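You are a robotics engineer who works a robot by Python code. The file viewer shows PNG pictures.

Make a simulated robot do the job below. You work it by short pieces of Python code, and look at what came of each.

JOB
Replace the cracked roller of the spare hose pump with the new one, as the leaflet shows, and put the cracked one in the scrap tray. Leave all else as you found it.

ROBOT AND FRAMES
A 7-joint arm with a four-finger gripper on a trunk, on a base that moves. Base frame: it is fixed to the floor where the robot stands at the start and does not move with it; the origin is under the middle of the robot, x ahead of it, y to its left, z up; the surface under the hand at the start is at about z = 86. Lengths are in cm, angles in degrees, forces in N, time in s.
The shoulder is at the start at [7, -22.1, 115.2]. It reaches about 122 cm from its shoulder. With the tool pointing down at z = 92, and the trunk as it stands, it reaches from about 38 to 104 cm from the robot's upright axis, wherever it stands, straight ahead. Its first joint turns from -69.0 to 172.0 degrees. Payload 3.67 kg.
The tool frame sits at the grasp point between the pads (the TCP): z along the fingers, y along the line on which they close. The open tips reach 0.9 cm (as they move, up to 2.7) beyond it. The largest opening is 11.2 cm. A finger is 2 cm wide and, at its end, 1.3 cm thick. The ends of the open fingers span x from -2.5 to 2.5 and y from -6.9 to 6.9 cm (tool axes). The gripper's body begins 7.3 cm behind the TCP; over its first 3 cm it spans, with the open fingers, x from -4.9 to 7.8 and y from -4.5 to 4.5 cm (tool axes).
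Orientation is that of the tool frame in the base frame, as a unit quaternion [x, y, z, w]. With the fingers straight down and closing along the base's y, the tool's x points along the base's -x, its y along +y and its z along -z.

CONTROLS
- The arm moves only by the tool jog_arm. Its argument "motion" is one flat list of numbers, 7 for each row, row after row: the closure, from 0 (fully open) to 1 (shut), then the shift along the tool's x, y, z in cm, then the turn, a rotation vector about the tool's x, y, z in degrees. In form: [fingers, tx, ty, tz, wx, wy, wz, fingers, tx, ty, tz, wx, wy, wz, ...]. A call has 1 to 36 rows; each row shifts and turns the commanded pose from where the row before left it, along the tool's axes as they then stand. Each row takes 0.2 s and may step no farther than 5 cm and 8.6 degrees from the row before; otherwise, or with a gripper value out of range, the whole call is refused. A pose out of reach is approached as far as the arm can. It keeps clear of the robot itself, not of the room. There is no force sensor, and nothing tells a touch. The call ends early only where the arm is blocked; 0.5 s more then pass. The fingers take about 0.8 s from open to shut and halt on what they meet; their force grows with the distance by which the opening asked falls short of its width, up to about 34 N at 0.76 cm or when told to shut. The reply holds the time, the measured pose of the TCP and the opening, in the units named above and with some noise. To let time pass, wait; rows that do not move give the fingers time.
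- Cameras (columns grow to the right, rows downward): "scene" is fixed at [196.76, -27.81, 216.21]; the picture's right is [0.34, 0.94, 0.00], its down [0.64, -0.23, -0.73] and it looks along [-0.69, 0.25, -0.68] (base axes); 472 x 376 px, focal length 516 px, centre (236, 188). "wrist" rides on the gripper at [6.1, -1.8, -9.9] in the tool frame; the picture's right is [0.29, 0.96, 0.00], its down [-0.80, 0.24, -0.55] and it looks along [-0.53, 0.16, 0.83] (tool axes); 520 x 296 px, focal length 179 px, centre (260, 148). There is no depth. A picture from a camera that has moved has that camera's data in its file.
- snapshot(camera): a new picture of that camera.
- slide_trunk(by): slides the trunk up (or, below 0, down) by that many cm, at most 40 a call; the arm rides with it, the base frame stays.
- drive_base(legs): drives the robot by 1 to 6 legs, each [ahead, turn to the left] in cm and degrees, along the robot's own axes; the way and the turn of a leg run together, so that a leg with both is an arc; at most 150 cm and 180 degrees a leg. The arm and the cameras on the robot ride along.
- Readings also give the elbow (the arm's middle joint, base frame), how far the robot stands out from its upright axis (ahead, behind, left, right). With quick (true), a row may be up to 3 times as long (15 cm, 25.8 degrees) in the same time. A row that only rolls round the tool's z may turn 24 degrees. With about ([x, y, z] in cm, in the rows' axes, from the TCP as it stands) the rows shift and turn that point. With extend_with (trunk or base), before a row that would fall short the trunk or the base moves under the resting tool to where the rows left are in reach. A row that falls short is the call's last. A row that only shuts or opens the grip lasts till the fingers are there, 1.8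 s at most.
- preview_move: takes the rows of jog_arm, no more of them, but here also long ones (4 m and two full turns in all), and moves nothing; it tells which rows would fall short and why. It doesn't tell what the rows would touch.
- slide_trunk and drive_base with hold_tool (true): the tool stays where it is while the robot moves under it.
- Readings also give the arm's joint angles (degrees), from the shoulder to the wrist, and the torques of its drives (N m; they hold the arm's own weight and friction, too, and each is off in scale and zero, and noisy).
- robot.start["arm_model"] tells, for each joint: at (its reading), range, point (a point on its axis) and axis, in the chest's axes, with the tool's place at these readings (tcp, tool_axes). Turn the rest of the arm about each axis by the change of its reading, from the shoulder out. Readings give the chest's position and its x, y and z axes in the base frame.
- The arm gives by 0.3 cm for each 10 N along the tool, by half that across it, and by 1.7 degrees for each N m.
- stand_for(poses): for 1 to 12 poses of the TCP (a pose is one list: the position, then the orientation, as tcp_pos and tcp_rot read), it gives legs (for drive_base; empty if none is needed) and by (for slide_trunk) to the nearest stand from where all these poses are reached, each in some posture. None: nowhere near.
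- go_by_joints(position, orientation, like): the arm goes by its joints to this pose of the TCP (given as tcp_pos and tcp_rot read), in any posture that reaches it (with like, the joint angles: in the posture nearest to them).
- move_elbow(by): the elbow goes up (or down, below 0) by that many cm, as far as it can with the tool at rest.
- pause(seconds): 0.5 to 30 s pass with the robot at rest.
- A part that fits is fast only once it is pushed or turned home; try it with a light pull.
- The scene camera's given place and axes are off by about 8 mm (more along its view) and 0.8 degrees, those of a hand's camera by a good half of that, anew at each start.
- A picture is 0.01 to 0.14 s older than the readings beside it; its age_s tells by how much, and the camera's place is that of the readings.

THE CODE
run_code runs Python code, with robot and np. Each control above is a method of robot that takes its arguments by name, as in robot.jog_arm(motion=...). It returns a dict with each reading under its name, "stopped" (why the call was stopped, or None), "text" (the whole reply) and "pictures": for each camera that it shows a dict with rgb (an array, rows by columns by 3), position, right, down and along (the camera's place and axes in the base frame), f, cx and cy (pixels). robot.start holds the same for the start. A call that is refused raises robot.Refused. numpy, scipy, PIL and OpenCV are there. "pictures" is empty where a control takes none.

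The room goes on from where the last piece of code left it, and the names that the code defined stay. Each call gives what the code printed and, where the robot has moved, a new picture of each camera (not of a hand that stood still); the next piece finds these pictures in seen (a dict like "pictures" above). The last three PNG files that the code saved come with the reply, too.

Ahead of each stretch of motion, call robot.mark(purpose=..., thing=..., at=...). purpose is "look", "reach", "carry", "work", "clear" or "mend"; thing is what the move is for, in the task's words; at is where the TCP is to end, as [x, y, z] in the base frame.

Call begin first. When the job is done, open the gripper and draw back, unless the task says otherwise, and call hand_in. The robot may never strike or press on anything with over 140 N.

Request:
begin()

```text
The code runs in /workdir/runs/start0.
time: 0.0
tcp_pos: [57.41, 27.39, 120.66]
tcp_rot: [0.0, 1.0, 0.0, 0.0]
finger_gap: 11.21
joint angles: [124.4, 1.9, 83.7, 90.1, 124.5, 85.8, -95.0]
joint torques: [36.43, 11.09, 19.62, -10.12, -0.37, 0.08, -0.18]
elbow: [50.39, -20.21, 144.51]
trunk travel left (down, up): [-60.0, 24.0]
robot x, y, heading: [0.07, -0.18, 0.3]
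stands out: [62.5, 28.0, 35.2, 30.0]
chest position: [-0.07, -0.11, 115.24]
chest axes: [[1.0, 0.0, -0.0002], [0.0, 1.0, 0.0001], [0.0002, -0.0001, 1.0]]
at 0 s; pictures: scene, wrist
```

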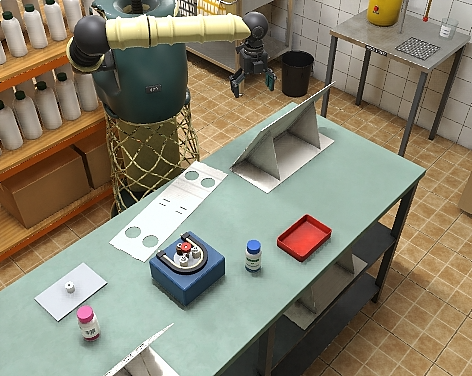

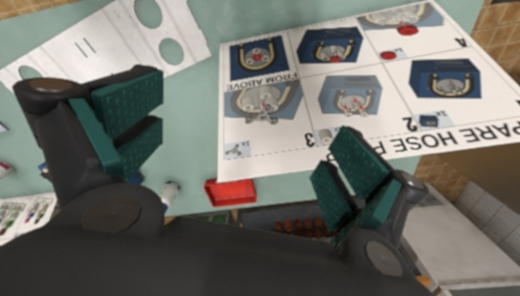

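```python
import numpy as np
from PIL import Image
print(robot.start.keys())
print(robot.start['text'])
print(robot.start['arm_model'])
P=robot.start['pictures']
for k,v in P.items():
    print(k,{a:b for a,b in v.items() if a!='rgb'})
def save(rgb,name,box=None,s=3,rot=0):
    im=Image.fromarray(np.asarray(rgb).astype(np.uint8))
    if box: im=im.crop(box)
    im=im.resize((int(im.width*s),int(im.height*s)),Image.LANCZOS)
    if rot: im=im.rotate(rot,expand=True)
    im.save(name)
save(P['scene']['rgb'],'a.png',s=3)
save(P['wrist']['rgb'],'b.png',s=3,rot=180)
save(P['scene']['rgb'],'c.png',box=(130,210,250,320),s=9)
```

```text
dict_keys(['stopped', 'text', 'time', 'tcp_pos', 'tcp_rot', 'finger_gap', 'joint angles', 'joint torques', 'elbow', 'trunk travel left (down, up)', 'robot x, y, heading', 'stands out', 'chest position', 'chest axes', 'pictures', 'arm_model'])
time: 0.0
tcp_pos: [57.41, 27.39, 120.66]
tcp_rot: [0.0, 1.0, 0.0, 0.0]
finger_gap: 11.21
joint angles: [124.4, 1.9, 83.7, 90.1, 124.5, 85.8, -95.0]
joint torques: [36.43, 11.09, 19.62, -10.12, -0.37, 0.08, -0.18]
elbow: [50.39, -20.21, 144.51]
trunk travel left (down, up): [-60.0, 24.0]
robot x, y, heading: [0.07, -0.18, 0.3]
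stands out: [62.5, 28.0, 35.2, 30.0]
chest position: [-0.07, -0.11, 115.24]
chest axes: [[1.0, 0.0, -0.0002], [0.0, 1.0, 0.0001], [0.0002, -0.0001, 1.0]]
{'at': [124.38, 1.87, 83.72, 90.1, 124.46, 85.81, -95.0], 'range': [[-66.0, 170.0], [-23.0, 147.0], [-147.0, 147.0], [2.0, 144.0], [-164.0, 164.0], [-115.0, 115.0], [-172.0, 172.0]], 'point': [[6.98, -13.61, 0.01], [6.98, -22.14, 0.01], [19.84, -22.64, 8.82], [50.19, -20.2, 29.11], [54.54, -5.05, 30.05], [57.38, 27.38, 27.67], [57.38, 27.38, 22.17]], 'axis': [[0.0, -1.0, 0.0001], [0.5649, -0.0001, -0.8252], [0.8247, -0.0325, 0.5646], [-0.5586, 0.1093, 0.8222], [0.087, 0.9935, -0.073], [-0.9962, 0.0872, -0.0003], [0.0003, 0.0, -1.0]], 'slides': [False, False, False, False, False, False, False], 'tcp': [57.39, 27.38, 5.52], 'tool_axes': [[-1.0, 0.0001, -0.0003], [0.0001, 1.0, 0.0], [0.0003, 0.0, -1.0]]}
scene {'position': array([196.76, -27.81, 216.21]), 'right': array([0.3432, 0.9393, 0.    ]), 'down': array([ 0.64  , -0.2338, -0.7319]), 'along': array([-0.6875,  0.2512, -0.6814]), 'f': 516.5, 'cx': 236.0, 'cy': 188.0, 'age_s': 0.023}
wrist {'position': array([ 51.51,  25.4 , 130.73]), 'right': array([-2.869e-01,  9.579e-01,  5.000e-04]), 'down': array([0.7975, 0.2386, 0.5541]), 'along': array([ 0.5308,  0.1593, -0.8324]), 'f': 179.1, 'cx': 260.0, 'cy': 148.0, 'age_s': 0.032}
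at 0 s; pictures: a.png, b.png, c.png
```

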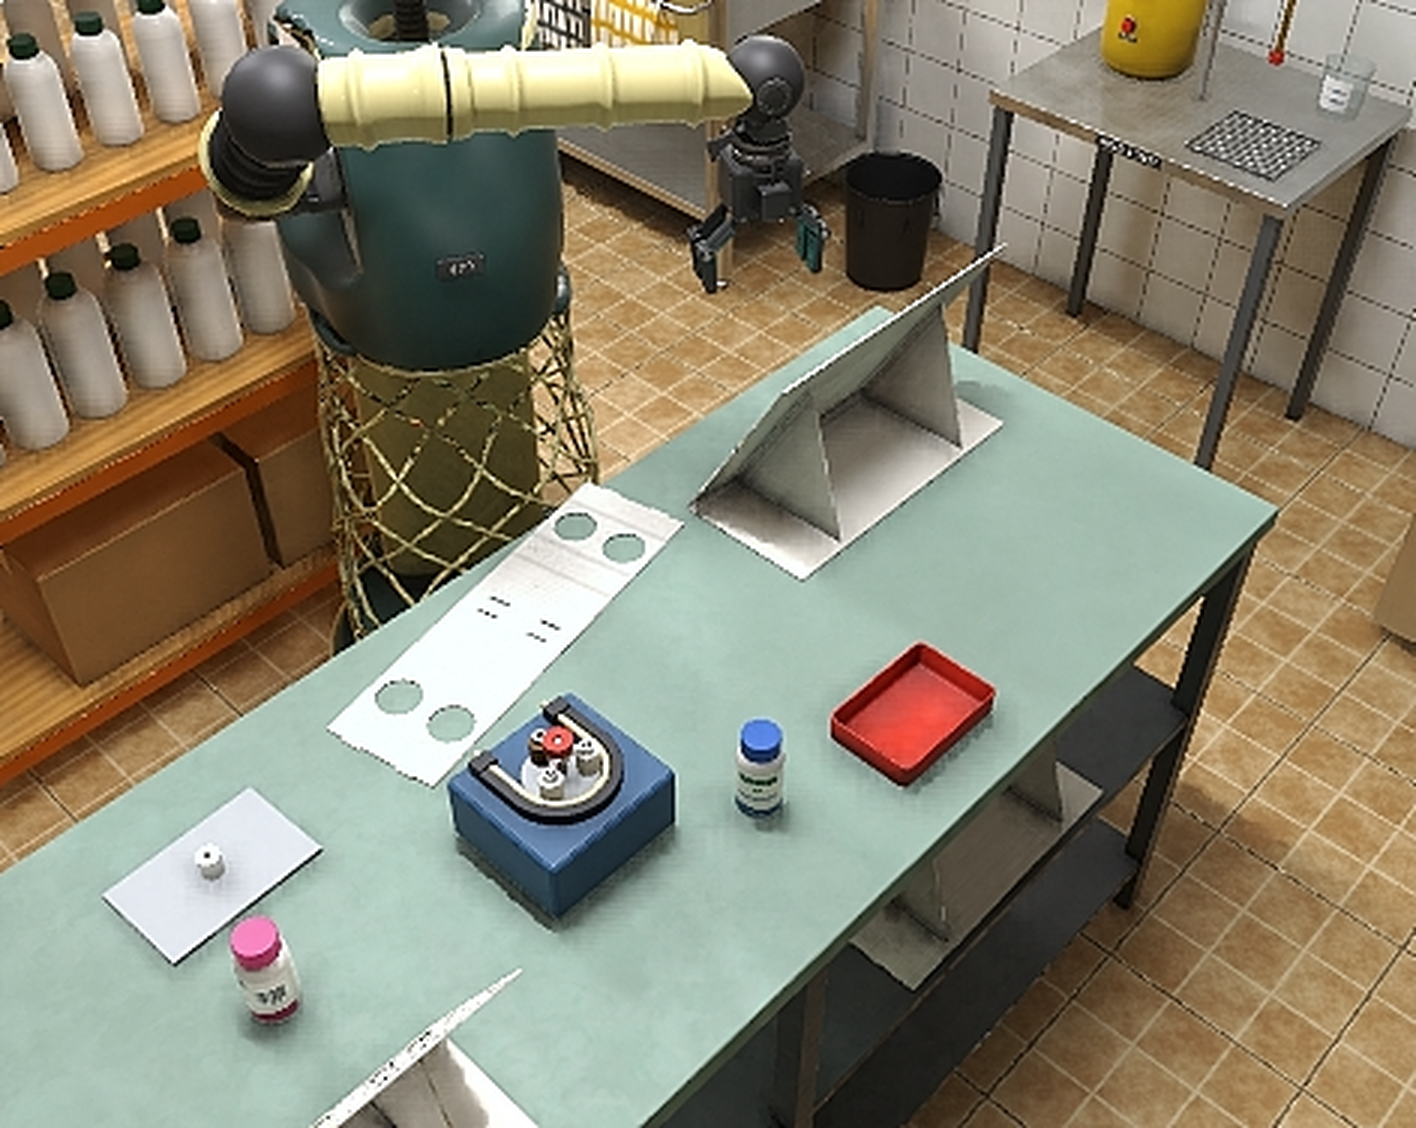

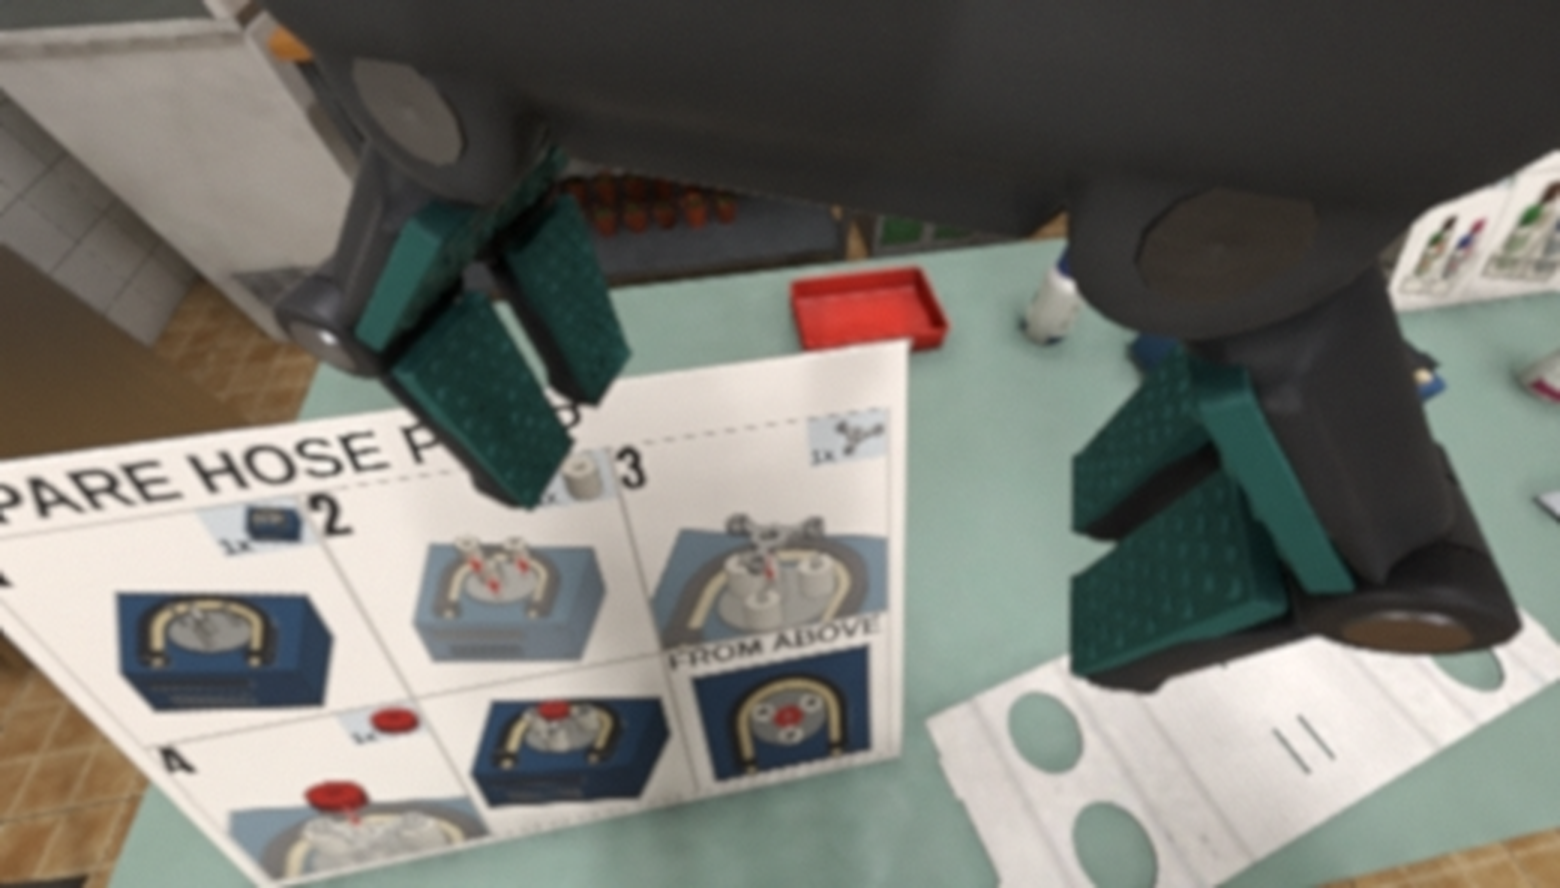

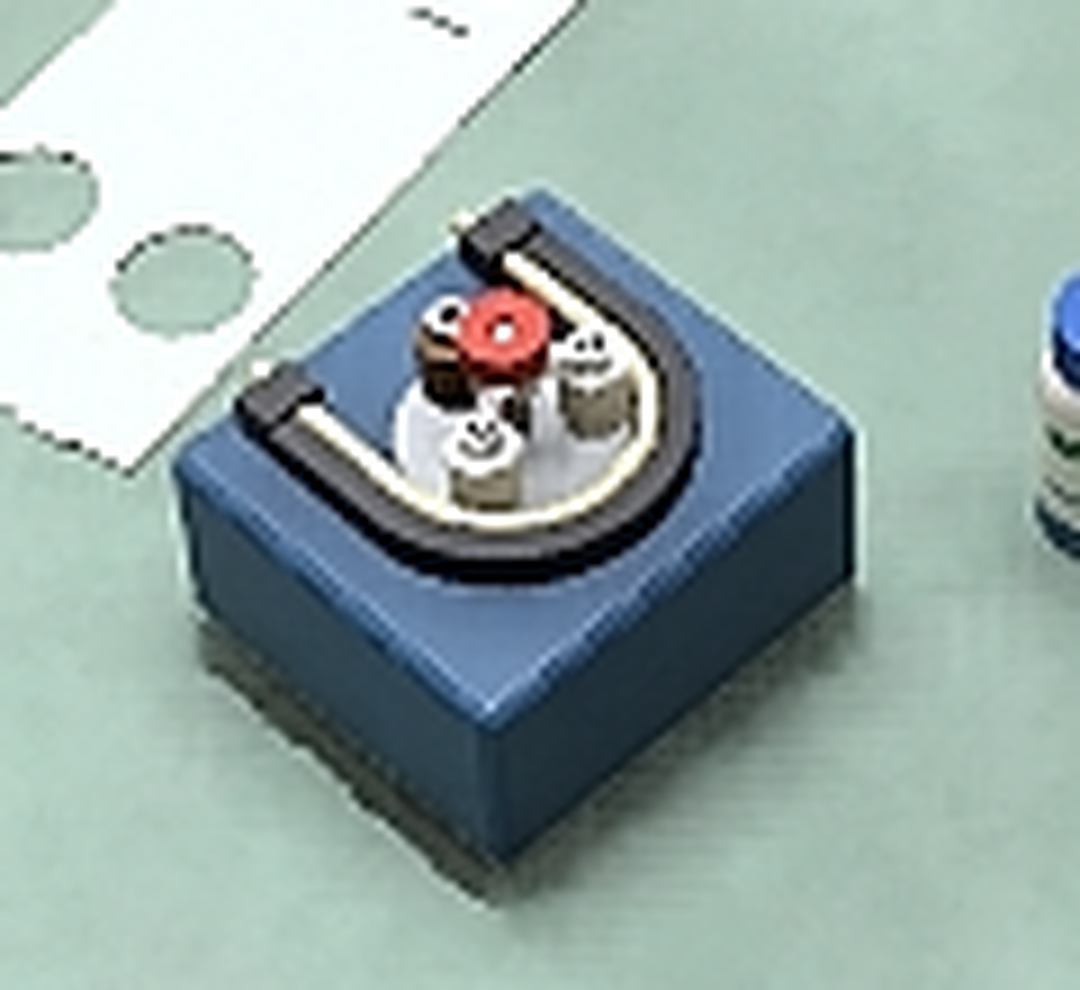

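```python
import cv2
from scipy.spatial.transform import Rotation as Rot
def snap(cam,n=1):
    ims=[];
    for i in range(n):
        r=robot.snapshot(camera=cam); p=r['pictures'][cam]; ims.append(p['rgb'].astype(float))
    p=dict(p); p['rgb']=np.mean(ims,0); return p
def ray(p,u,v):
    d=np.array(p['along'])+np.array(p['right'])*(u-p['cx'])/p['f']+np.array(p['down'])*(v-p['cy'])/p['f']
    return d/np.linalg.norm(d)
def hit(p,u,v,z):
    d=ray(p,u,v); o=np.array(p['position']); return o+d*(z-o[2])/d[2]
def proj(p,X):
    d=np.asarray(X,float)-np.array(p['position']); z=d@np.array(p['along'])
    return np.stack([p['cx']+p['f']*(d@np.array(p['right']))/z,p['cy']+p['f']*(d@np.array(p['down']))/z],-1)
S0=snap('scene',8); W0=snap('wrist',8)
save(S0['rgb'],'a.png',box=(150,225,220,285),s=16)
# rectify leaflet
src=np.float32([[520-905/3,296-342/3],[520-900/3,296-757/3],[520-270/3,296-888/3],[520+100/3,296-472/3]])
dst=np.float32([[1400,50],[1400,950],[50,950],[50,50]])
H=cv2.getPerspectiveTransform(src,dst)
im=cv2.warpPerspective(W0['rgb'].astype(np.float32),H,(1450,1000),flags=cv2.INTER_CUBIC)
Image.fromarray(np.clip(im,0,255).astype(np.uint8)).save('b.png')
for name,(u,v,z) in dict(newroller=(209/3,870/3,86),mat1=(250/3,788/3,86),mat2=(321/3,850/3,86),mat3=(175/3,962/3,86),mat4=(105/3,897/3,86),tray=(912/3,720/3,86),pump_corner=(130+500/9,210+865/9,86),pump_r=(130+853/9,210+580/9,86),pump_l=(130+197/9,210+600/9,86),blue=(760/3,803/3,86),pink=(275/3,1010/3,86)).items():
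    print(name,hit(S0,u,v,z).round(1))
print(robot.snapshot(camera='scene')['text'])
```

```text
newroller [ 90.9 -43.2  86. ]
mat1 [ 81.6 -37.8  86. ]
mat2 [ 92.3 -32.   86. ]
mat3 [100.7 -47.6  86. ]
mat4 [ 90.6 -53.4  86. ]
tray [97.1 32.8 86. ]
pump_corner [108.6 -11.5  86. ]
pump_r [101.5   3.2  86. ]
pump_l [ 94.5 -18.4  86. ]
blue [102.1  12.6  86. ]
pink [109.3 -39.3  86. ]
taken
at 0 s; pictures: a.png, b.png
```

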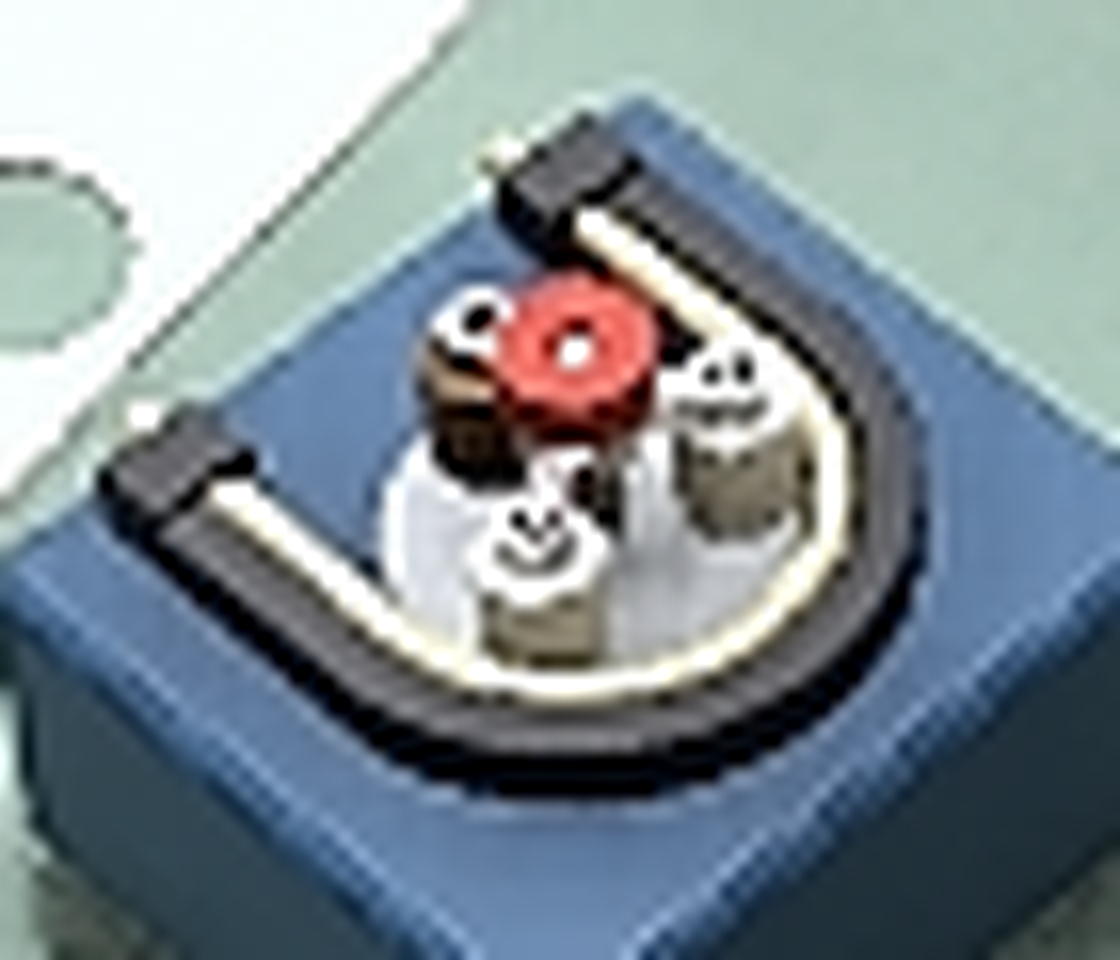

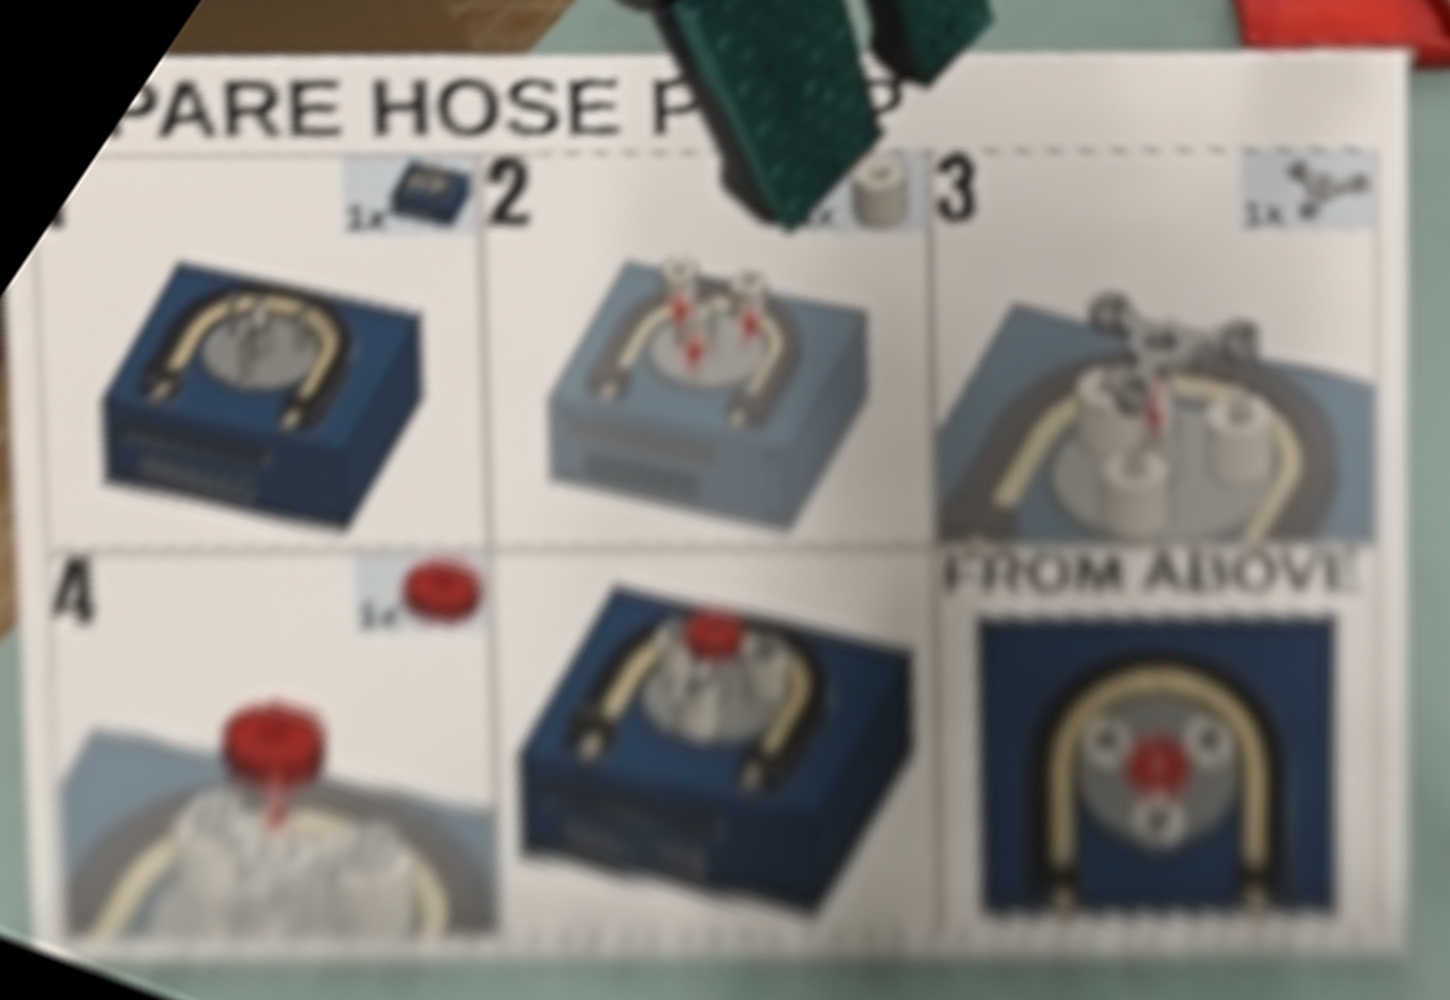

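```python
def height_at(p,u,v,xy):
    d=ray(p,u,v); o=np.array(p['position'])
    t=((np.array(xy)-o[:2])@d[:2])/(d[:2]@d[:2]); return o+t*d
print(height_at(S0,130+490/9,210+715/9,[108.6,-11.5]))
print(height_at(S0,130+853/9,210+425/9,[101.5,3.2]))
for z in (93,94):
  print(z,[hit(S0,130+u/9,210+v/9,z).round(1) for u,v in [(490,715),(853,425),(535,185),(172,460)]])
for z in (97,98,99,100):
  print(z,'cap',hit(S0,150+575/16,225+348/16,z).round(1),[hit(S0,150+u/16,225+v/16,z-1.5).round(1) for u,v in [(480,320),(728,372),(535,520)]])
print('table',[hit(S0,u/3,v/3,86).round(1) for u,v in [(0,880),(880,308),(1275,512),(650,1120)]])
print('tray',[hit(S0,u/3,v/3,88.5).round(1) for u,v in [(920,643),(997,685),(905,765),(830,715)]])
print('stand',[hit(S0,u/3,v/3,86).round(1) for u,v in [(690,513),(803,577),(1003,423)]])
print('card',[hit(S0,u/3,v/3,86).round(1) for u,v in [(328,728),(433,785),(684,523),(590,483)]])
print(height_at(S0,762/3,733/3,[102.1,12.6]),height_at(S0,256/3,937/3,[109.3,-39.3]))
q=[0,1,0,0]
poses=[[97,-5,100]+q,[97,-5,112]+q,[91,-43,89]+q,[97,33,93]+q,[85,10,89]+q]
print(robot.stand_for(poses=poses))
```

```text
[108.6333823  -11.32157967  94.21194358]
[101.55316607   3.36238006  94.3864614 ]
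93 [array([107.8, -11.2,  93. ]), array([100.5,   3.7,  93. ]), array([86.2, -3.3, 93. ]), array([ 94. , -18.4,  93. ])]
94 [array([108.5, -11.3,  94. ]), array([101.3,   3.5,  94. ]), array([87.1, -3.5, 94. ]), array([ 94.8, -18.5,  94. ])]
97 cap [95.7 -7.  97. ] [array([93.2, -8.2, 95.5]), array([96. , -4.2, 95.5]), array([98.3, -8.6, 95.5])]
98 cap [96.6 -7.2 98. ] [array([94. , -8.4, 96.5]), array([96.9, -4.3, 96.5]), array([99.1, -8.8, 96.5])]
99 cap [97.4 -7.3 99. ] [array([94.9, -8.6, 97.5]), array([97.7, -4.5, 97.5]), array([99.9, -8.9, 97.5])]
100 cap [ 98.3  -7.5 100. ] [array([95.7, -8.7, 98.5]), array([98.5, -4.7, 98.5]), array([100.7,  -9.1,  98.5])]
table [array([ 84.9, -63.2,  86. ]), array([21.3, 63.7, 86. ]), array([81.1, 91.7, 86. ]), array([131.8,  -9.6,  86. ])]
tray [array([88.7, 37.5, 88.5]), array([97.6, 42.8, 88.5]), array([104.5,  28.2,  88.5]), array([95.3, 23.5, 88.5])]
stand [array([55.6, 21.3, 86. ]), array([71.6, 30.3, 86. ]), array([52.7, 67.8, 86. ])]
card [array([ 76. , -28.5,  86. ]), array([ 87.9, -19.3,  86. ]), array([57.2, 20. , 86. ]), array([45.5, 11. , 86. ])]
[102.09142724  12.57990659  97.24037832] [109.22956991 -38.7357576   97.72741916]
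{'stopped': None, 'text': 'legs: [[0.0, 45.0], [21.21, 0.0], [0.0, -30.0]]\nby: 0.0', 'legs': [[0.0, 45.0], [21.21, 0.0], [0.0, -30.0]], 'by': 0.0, 'pictures': {}}
at 0 s; pictures: scene, wrist
```

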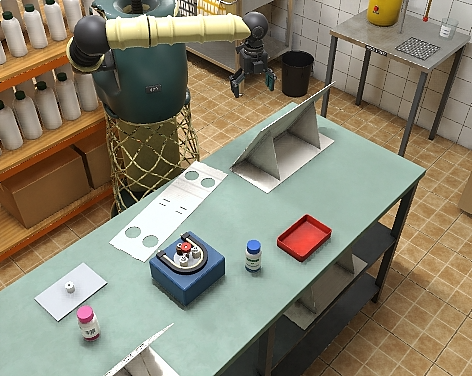

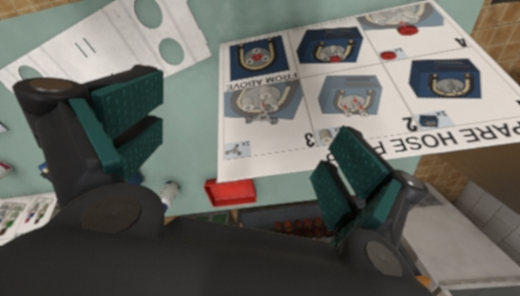

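```python
def tri(obs):
    A=np.zeros((3,3));b=np.zeros(3)
    for p,u,v in obs:
        d=ray(p,u,v);M=np.eye(3)-np.outer(d,d);A+=M;b+=M@np.array(p['position'])
    X=np.linalg.solve(A,b); return X
print('leaflet top',tri([(S0,785/3,392/3),(W0,520-905/3,296-342/3)]))
print('leaflet bottom',tri([(S0,690/3,513/3),(W0,520-900/3,296-757/3)]))
print('card corner',tri([(S0,684/3,523/3),(W0,520-927/3,296-720/3)]))
print('tray corner',tri([(S0,997/3,685/3),(W0,520-792/3,296-280/3)]),tri([(S0,905/3,765/3),(W0,520-918/3,296-268/3)]))
R0=Rot.from_quat([0,1,0,0])
def Rd(yaw,lean=0,roll=0):
    # fingers down, yaw about base z; lean>0 tips the fingers ahead (away from the robot)
    return Rot.from_euler('z',yaw,degrees=True)*Rot.from_euler('y',-lean,degrees=True)*Rot.from_euler('x',roll,degrees=True)*R0
cmd={'p':np.array(robot.start['tcp_pos'],float),'R':R0,'g':0.0}
def rows_from(poses,p,R):
    rows=[]
    for (pp,RR,g) in poses:
        d=R.inv().apply(pp-p); w=np.degrees((R.inv()*RR).as_rotvec())
        rows+= [float(g)]+[float(x) for x in d]+[float(x) for x in w]
        p,R=pp,RR
    return rows
def prev(list_):
    poses=[(np.array(p,float),R,0) for p,R in list_]
    print(robot.preview_move(motion=rows_from(poses,cmd['p'],cmd['R']))['text'])
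prev([([97.6,-7.4,112],Rd(26.5)),([97.6,-7.4,97],Rd(26.5)),([97.6,-7.4,106],Rd(26.5)),([91,-43,100],Rd(26.5)),([91,-43,88],Rd(26.5)),([97.6,-7.4,106],Rd(26.5)),([95,31,104],Rd(26.5)),([95,31,89],Rd(26.5))])
prev([([97.6,-7.4,106],Rd(26.5)),([95,31,104],Rd(26.5,20)),([95,31,89],Rd(26.5,20))])
```

```text
leaflet top [ 69.88379538  26.21202366 113.47964574]
leaflet bottom [56.88738699 19.45498032 87.83558053]
card corner [59.46492872 17.97669242 88.7050996 ]
tray corner [99.60918378 39.7708772  90.6655289 ] [105.84355797  26.03116324  90.3897892 ]
would fall short: row 4, 5, 6, 7, 8 (row 4: joint 7 at its end (1 is at the shoulder); short by 22.0 cm and 0.0 degrees; no clear posture reaches the last pose from here; it does with the base 20.0 cm ahead and 0.0 to the left; it does with the tool turned by [13.0, -27.0, 0.0] degrees about the base axes; with extend_with the robot looks for a place from which the rows are in reach)
every row is in reach
at 0 s; pictures: scene, wrist
```

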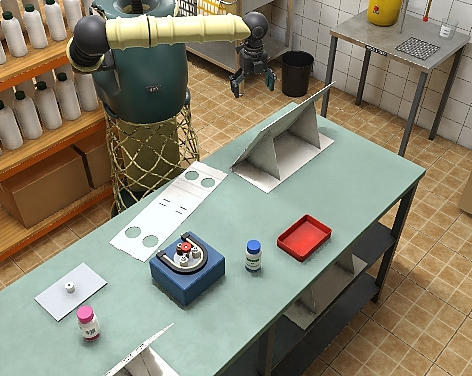

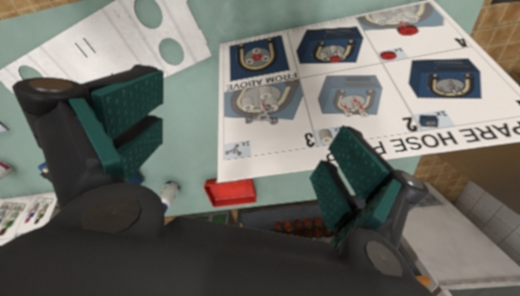

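```python
def prev2(list_,show=True):
    poses=[(np.array(p,float),R,0) for p,R in list_]
    t=robot.preview_move(motion=rows_from(poses,cmd['p'],cmd['R']))['text']
    if show: print(t[:230])
    return t
prev2([([97.6,-7.4,112],Rd(26.5)),([97.6,-7.4,97],Rd(26.5))]+[([97.6,-7.4,97],Rd(y)) for y in (30,35,40,45,50,55,60)])
prev2([([97.6,-7.4,112],Rd(26.5)),([95,-8.6,96],Rd(26.5)),([95,-8.6,105],Rd(26.5)),([91,-43,100],Rd(-20)),([91,-43,88],Rd(-20))]+[([91,-43,88],Rd(y)) for y in (-15,-10,-5,0,5,10,15,20)])
prev2([([97.6,-7.4,106],Rd(26.5)),([95,31,104],Rd(26.5,10)),([95,31,89],Rd(26.5,10))])
prev2([([97.6,-7.4,106],Rd(26.5)),([95,31,104],Rd(26.5,15)),([95,31,89],Rd(26.5,15))])
```

```text
would fall short: row 4, 5, 6, 7, 8, 9 (row 4: joint 7 at its end (1 is at the shoulder); short by 0.1 cm and 4.0 degrees; another posture of the arm reaches the last pose; with extend_with the robot looks for a place from which t
would fall short: row 13 (row 13: joint 7 at its end (1 is at the shoulder); short by 0.1 cm and 6.0 degrees; another posture of the arm reaches the last pose; with extend_with the robot looks for a place from which the rows are i
every row is in reach
every row is in reach
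at 0 s; pictures: scene, wrist
```

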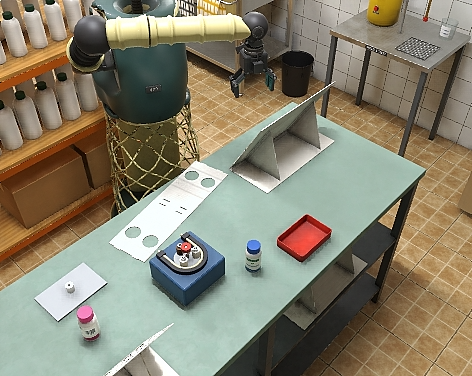

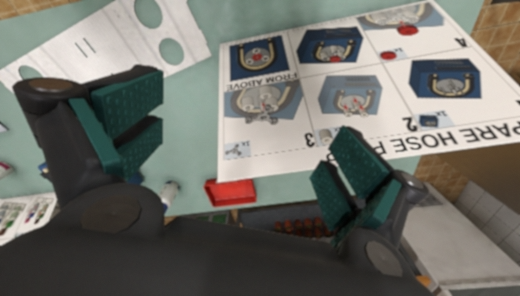

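```python
from scipy.spatial.transform import Slerp
LOG=[]
def plan(wps,g=None,vmax=4.5,wmax=8.0,blend=3.0,gspan=(0,1),nmin=2):
    """wps: list of (pos,Rot). Corner-rounded path, eased in and out."""
    P=[cmd['p']]+[np.array(w[0],float) for w in wps]; RR=[cmd['R']]+[w[1] for w in wps]
    L=[max(np.linalg.norm(P[i+1]-P[i]),np.degrees((RR[i].inv()*RR[i+1]).magnitude())*vmax/wmax,1e-4) for i in range(len(P)-1)]
    s=np.r_[0,np.cumsum(L)]; P=np.array(P); sl=Slerp(s,Rot.concatenate(RR))
    def at(t):
        h=min(blend,t,s[-1]-t); ts=np.clip(t+np.linspace(-h,h,21),0,s[-1])
        return np.array([np.interp(ts,s,P[:,k]).mean() for k in range(3)]), sl(ts).mean()
    n=nmin
    while True:
        w=np.array([min(1,(i+0.7)/2.2,(n-i-0.3)/2.6) for i in range(n)])
        if s[-1]*w.max()/w.sum()<=vmax: break
        n+=1
    ts=np.cumsum(w)/w.sum()*s[-1]; ts[-1]=s[-1]
    g1=cmd['g'] if g is None else g
    out=[]
    for i,t in enumerate(ts):
        p,R=at(min(t,s[-1])); f=np.clip(((i+1)/n-gspan[0])/(gspan[1]-gspan[0]),0,1)
        out.append((p,R,cmd['g']+(g1-cmd['g'])*f))
    return out
def run(poses,**kw):
    global last
    for k in range(0,len(poses),36):
        ps=poses[k:k+36]
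        r=robot.jog_arm(motion=rows_from(ps,cmd['p'],cmd['R']),**kw)
        cmd['p'],cmd['R'],cmd['g']=ps[-1]
        last=r; LOG.append((dict(cmd),{a:b for a,b in r.items() if a!='pictures'}))
        e=np.array(r['tcp_pos'])-cmd['p']; er=np.degrees((Rot.from_quat(r['tcp_rot'])*cmd['R'].inv()).as_rotvec())
        print('t',r['time'],'rows',len(ps),'tcp',r['tcp_pos'],'err',e.round(2),'rot err',er.round(2),'gap',r['finger_gap'],'stopped',r['stopped'])
        print('   q',r['joint angles'],'tau',r['joint torques'])
        if r['stopped']: print(r['text']); break
    return r
def go(wps,**kw): return run(plan(wps,**kw))
def grip(g,n=1): return run([(cmd['p'],cmd['R'],g)]*n)
def wsnap(n=6):
    ps=[robot.snapshot(camera='wrist')['pictures']['wrist'] for i in range(n)]
    p=dict(ps[-1]); p['rgb']=np.mean([q['rgb'].astype(float) for q in ps],0)
    for k in ('position','right','down','along'): p[k]=np.mean([q[k] for q in ps],0)
    p['cmd']=dict(cmd); return p
robot.mark(purpose='reach',thing='red cap of the hose pump',at=[97.6,-7.4,100])
r=go([([78,9,120],Rd(12)),([94,-6,110],Rd(24))],g=0.4,blend=8)
W1=wsnap()
save(W1['rgb'],'a.png',s=3,rot=180)
print(r['text'])
```

```text
t 3.9 rows 14 tcp [94.04, -5.82, 110.22] err [0.04 0.18 0.22] rot err [ 0.22  0.05 -0.1 ] gap 6.67 stopped None
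   q [107.4, 17.9, 77.2, 60.5, 108.1, 91.8, -162.8] tau [52.4, 1.09, 19.17, -5.37, -0.33, 0.17, -0.16]
time: 3.9
tcp_pos: [94.04, -5.82, 110.22]
tcp_rot: [-0.207, 0.978, 0.002, 0.0]
finger_gap: 6.67
joint angles: [107.4, 17.9, 77.2, 60.5, 108.1, 91.8, -162.8]
joint torques: [52.4, 1.09, 19.17, -5.37, -0.33, 0.17, -0.16]
elbow: [55.4, -34.89, 129.73]
joints allow a turn about the tool's z of: [350.0, -10.0]
trunk travel left (down, up): [-60.0, 24.0]
robot x, y, heading: [0.07, -0.18, 0.3]
stands out: [99.5, 28.0, 30.0, 44.0]
chest position: [-0.06, -0.14, 115.24]
chest axes: [[1.0, 0.0, -0.0003], [0.0, 1.0, 0.0003], [0.0003, -0.0003, 1.0]]
at 4 s; pictures: scene, wrist, a.png
```

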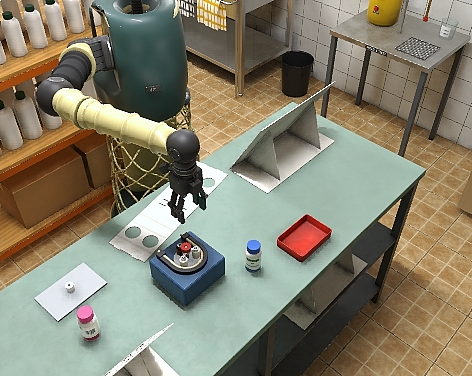

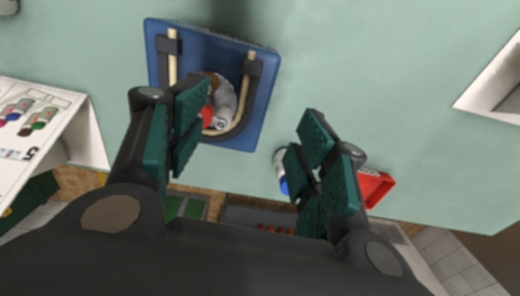

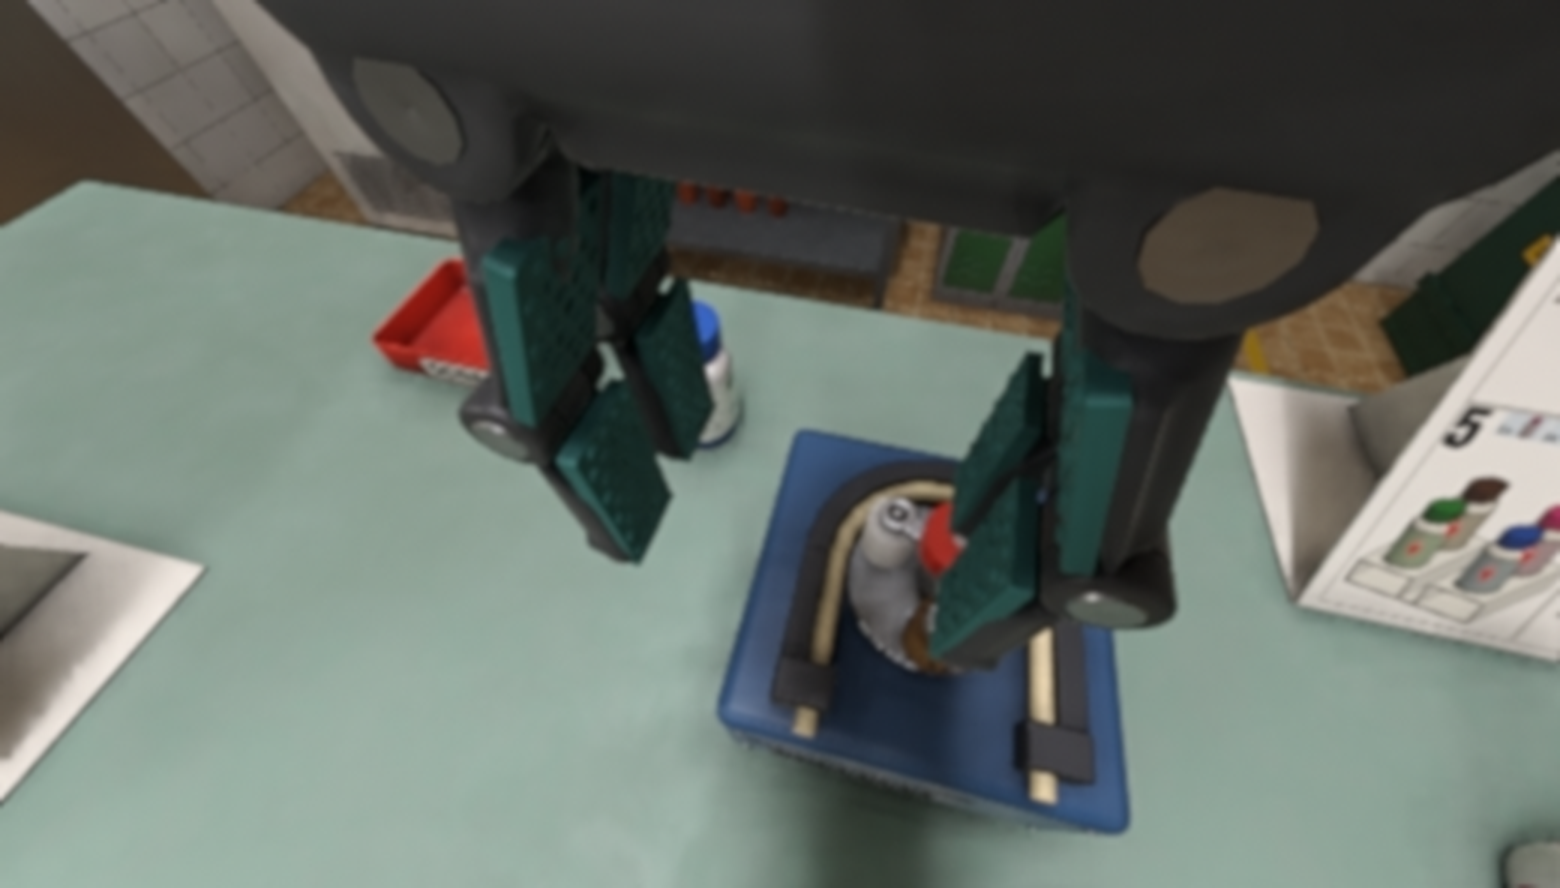

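```python
def w3(u,v,s=3): return (520-u/s,296-v/s)
for z in (93,94,95):
    c=[hit(W1,*w3(u,v),z) for u,v in [(716,722),(1132,835),(797,428)]]
    print(z,[x.round(1) for x in c],np.linalg.norm(c[0]-c[1]).round(2),np.linalg.norm(c[0]-c[2]).round(2),np.degrees(np.arctan2(*(c[2]-c[0])[1::-1])),np.degrees(np.arctan2(*(c[0]-c[1])[1::-1]))-90, (c[1]+c[2])/2)
print(tri([(S0,130+535/9,210+185/9),(W1,*w3(716,722))]),tri([(S0,130+172/9,210+460/9),(W1,*w3(1132,835))]),tri([(S0,130+856/9,210+425/9),(W1,*w3(797,428))]))
print('stand corner',tri([(W1,*w3(205,568)),(S0,803/3,577/3)]),hit(W1,*w3(205,568),86.2))
print('ring',tri([(W1,*w3(898,513)),(S0,150+728/16,225+372/16)]))
print('tray',tri([(W1,*w3(373,340)),(S0,920/3,643/3)]),tri([(W1,*w3(450,258)),(W0,*w3(792,280))]))
```

```text
93 [array([89.5, -5.8, 93. ]), array([ 97.6, -21.5,  93. ]), array([104.4,   1.8,  93. ])] 17.7 16.7 26.993844588762332 27.16537872773705 [100.97707094  -9.84211811  93.        ]
94 [array([89.5, -5.9, 94. ]), array([ 97.3, -21.1,  94. ]), array([103.8,   1.4,  94. ])] 17.04 16.08 26.99384458876233 27.16537872773702 [100.53979459  -9.84684222  94.        ]
95 [array([89.5, -6.1, 95. ]), array([ 97. , -20.7,  95. ]), array([103.3,   0.9,  95. ])] 16.39 15.47 26.99384458876233 27.165378727736993 [100.10251823  -9.85156634  95.        ]
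[89.50372324 -5.19306204 96.59521432] [ 96.64827512 -19.25692906  96.66188988] [102.9900415    1.95149326  95.60119246]
stand corner [72.7647808  29.50344598 85.58122353] [74.1611492  27.23253592 86.2       ]
ring [ 99.93510997  -6.10443459 100.04407842]
tray [90.68959492 36.14339718 89.32205669] [100.47261568  38.65572732  89.36328427]
at 4 s; pictures: none, as the robot has not moved
```

```python
prev2([([100.0,-9.9,106],Rd(20)),([100.2,-9.8,99],Rd(20))]+[([100.2,-9.8,99],Rd(y)) for y in (22,24,26,28,30)])
prev2([([100.0,-9.9,106],Rd(20)),([97.7,-11.1,98],Rd(20))]+[([97.7,-11.1,98],Rd(y)) for y in (22,24,26,28,30)])
```

```text
would fall short: row 7 (row 7: joint 7 at its end (1 is at the shoulder); short by 0.1 cm and 5.0 degrees; another posture of the arm reaches the last pose; with extend_with the robot looks for a place from which the rows are in 
every row is in reach
at 4 s; pictures: scene, wrist
```

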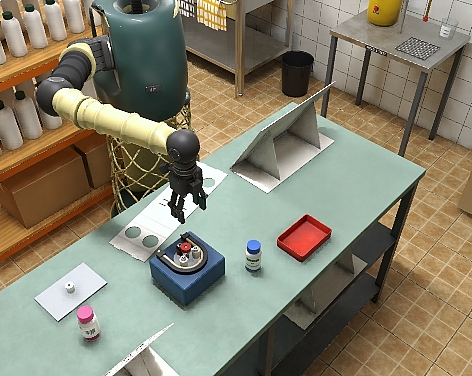

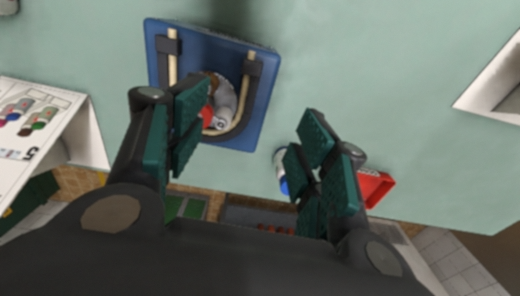

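```python
r=go([([100.0,-9.7,105.5],Rd(22))],vmax=3)
W2=wsnap(8)
save(W2['rgb'],'a.png',box=(170,50,350,200),s=8,rot=180)
print(r['text'])
```

```text
t 5.4 rows 5 tcp [100.02, -9.63, 105.71] err [0.02 0.07 0.21] rot err [ 0.16 -0.2   0.01] gap 6.67 stopped None
   q [103.2, 14.5, 76.1, 47.2, 106.5, 90.8, -170.7] tau [55.91, 1.4, 19.19, -4.32, -0.46, 0.12, -0.1]
time: 5.4
tcp_pos: [100.02, -9.63, 105.71]
tcp_rot: [-0.191, 0.982, 0.001, 0.002]
finger_gap: 6.67
joint angles: [103.2, 14.5, 76.1, 47.2, 106.5, 90.8, -170.7]
joint torques: [55.91, 1.4, 19.19, -4.32, -0.46, 0.12, -0.1]
elbow: [57.28, -31.64, 126.25]
joints allow a turn about the tool's z of: [350.0, 0.0]
trunk travel left (down, up): [-60.0, 24.0]
robot x, y, heading: [0.07, -0.18, 0.3]
stands out: [105.3, 28.0, 30.0, 40.9]
chest position: [-0.07, -0.12, 115.24]
chest axes: [[1.0, -0.0001, -0.0002], [0.0001, 1.0, 0.0002], [0.0002, -0.0002, 1.0]]
at 5 s; pictures: scene, wrist, a.png
```

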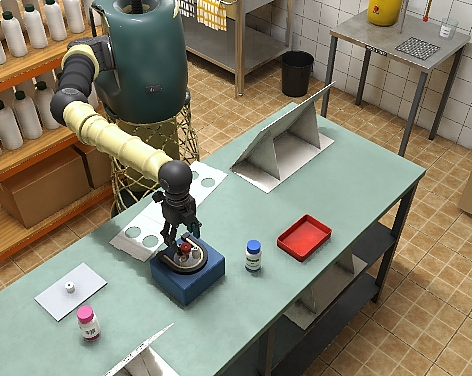

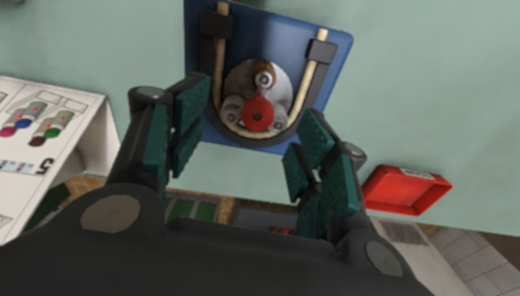

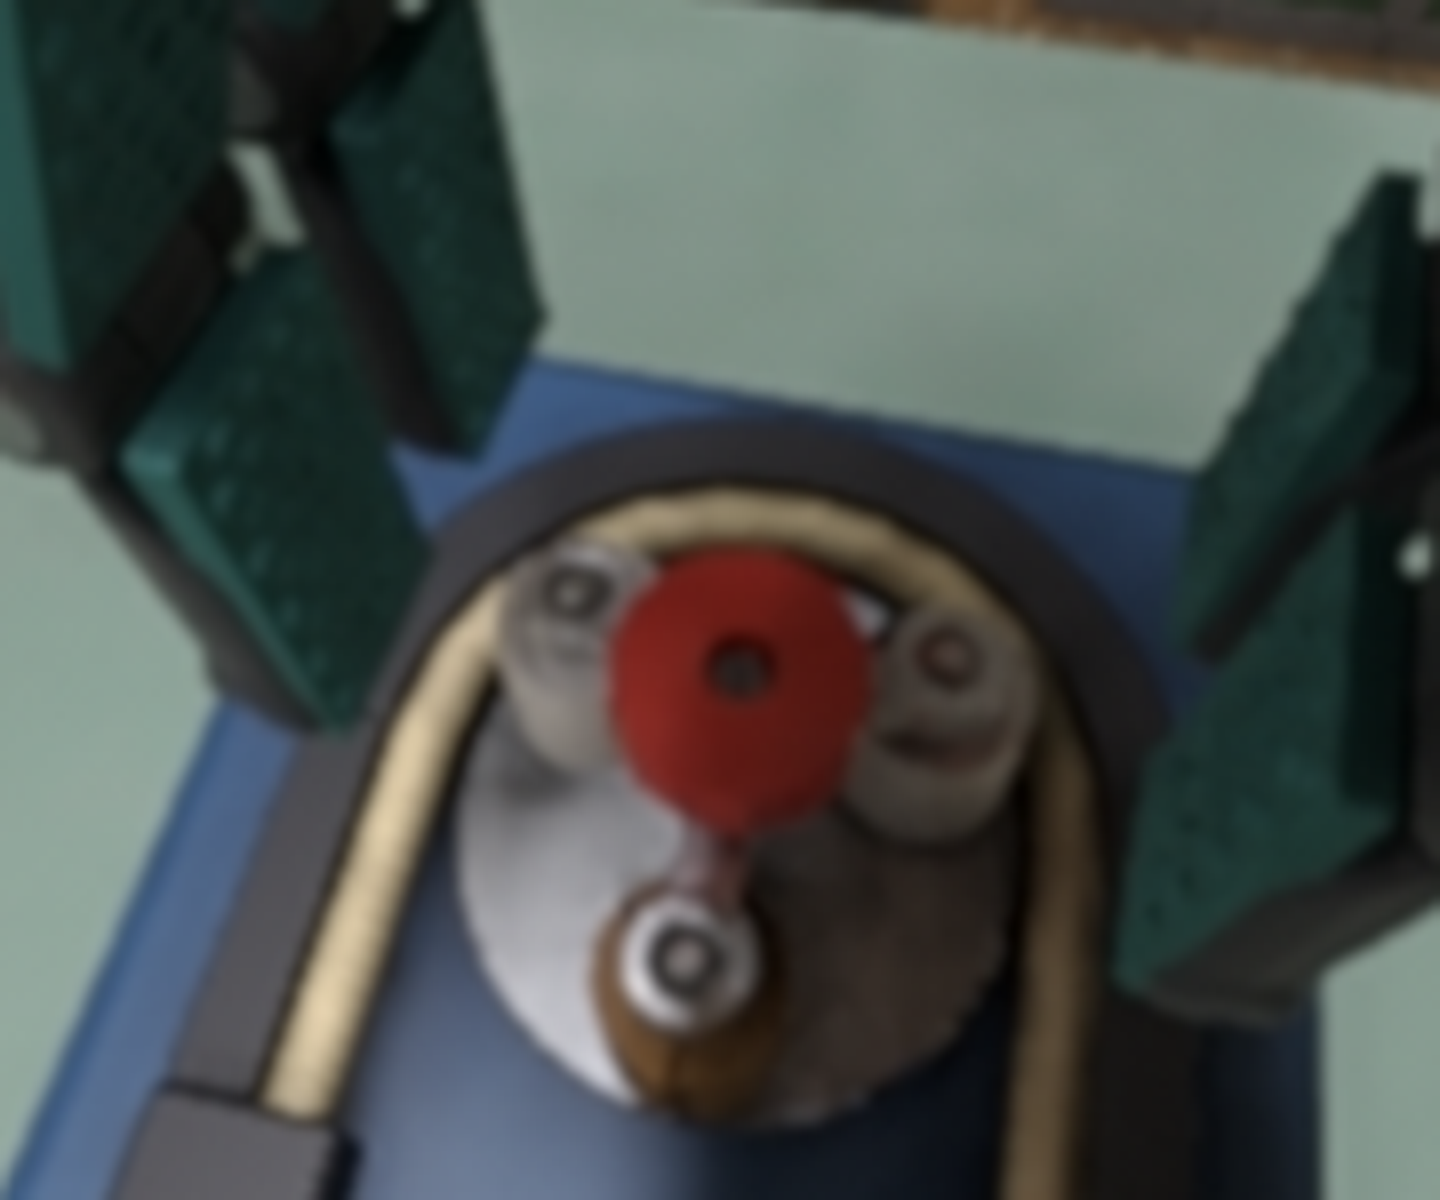

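```python
ps=[robot.snapshot(camera='wrist') for i in range(6)]
print(ps[0].keys())
for q in ps:
    p=q['pictures']['wrist']; print(p['position'],p['along'],p['age_s'])
for W in (W0,W1,W2):
    c=W.get('cmd',{'p':np.array(robot.start['tcp_pos']),'R':R0})
    print(c['R'].inv().apply(W['position']-c['p']).round(2),c['R'].inv().apply([W['right'],W['down'],W['along']]).round(4).tolist())
save(W2['rgb'],'a.png',box=(170,0,370,170),s=7,rot=180)
save(W1['rgb'],'b.png',box=(130,5,330,175),s=7,rot=180)
save(W2['rgb'],'c.png',box=(350,150,470,230),s=9,rot=180)
```

```text
dict_keys(['stopped', 'text', 'taken', 'pictures'])
[ 94.95 -13.77 115.6 ] [ 0.4343  0.3488 -0.8304] 0.034
[ 94.95 -13.77 115.6 ] [ 0.4343  0.3488 -0.8304] 0.034
[ 94.95 -13.77 115.6 ] [ 0.4343  0.3488 -0.8304] 0.034
[ 94.95 -13.77 115.6 ] [ 0.4343  0.3488 -0.8304] 0.034
[ 94.95 -13.77 115.6 ] [ 0.4343  0.3488 -0.8304] 0.034
[ 94.95 -13.77 115.6 ] [ 0.4343  0.3488 -0.8304] 0.034
[  5.9   -1.99 -10.07] [[0.2869, 0.9579, -0.0005], [-0.7975, 0.2386, -0.5541], [-0.5308, 0.1593, 0.8324]]
[  6.05  -1.65 -10.07] [[0.286, 0.9583, -0.0031], [-0.7977, 0.2363, -0.5549], [-0.531, 0.161, 0.8319]]
[  6.21  -1.88 -10.1 ] [[0.288, 0.9576, -0.0003], [-0.7954, 0.2391, -0.557], [-0.5333, 0.1607, 0.8304]]
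at 5 s; pictures: a.png, b.png, c.png
```

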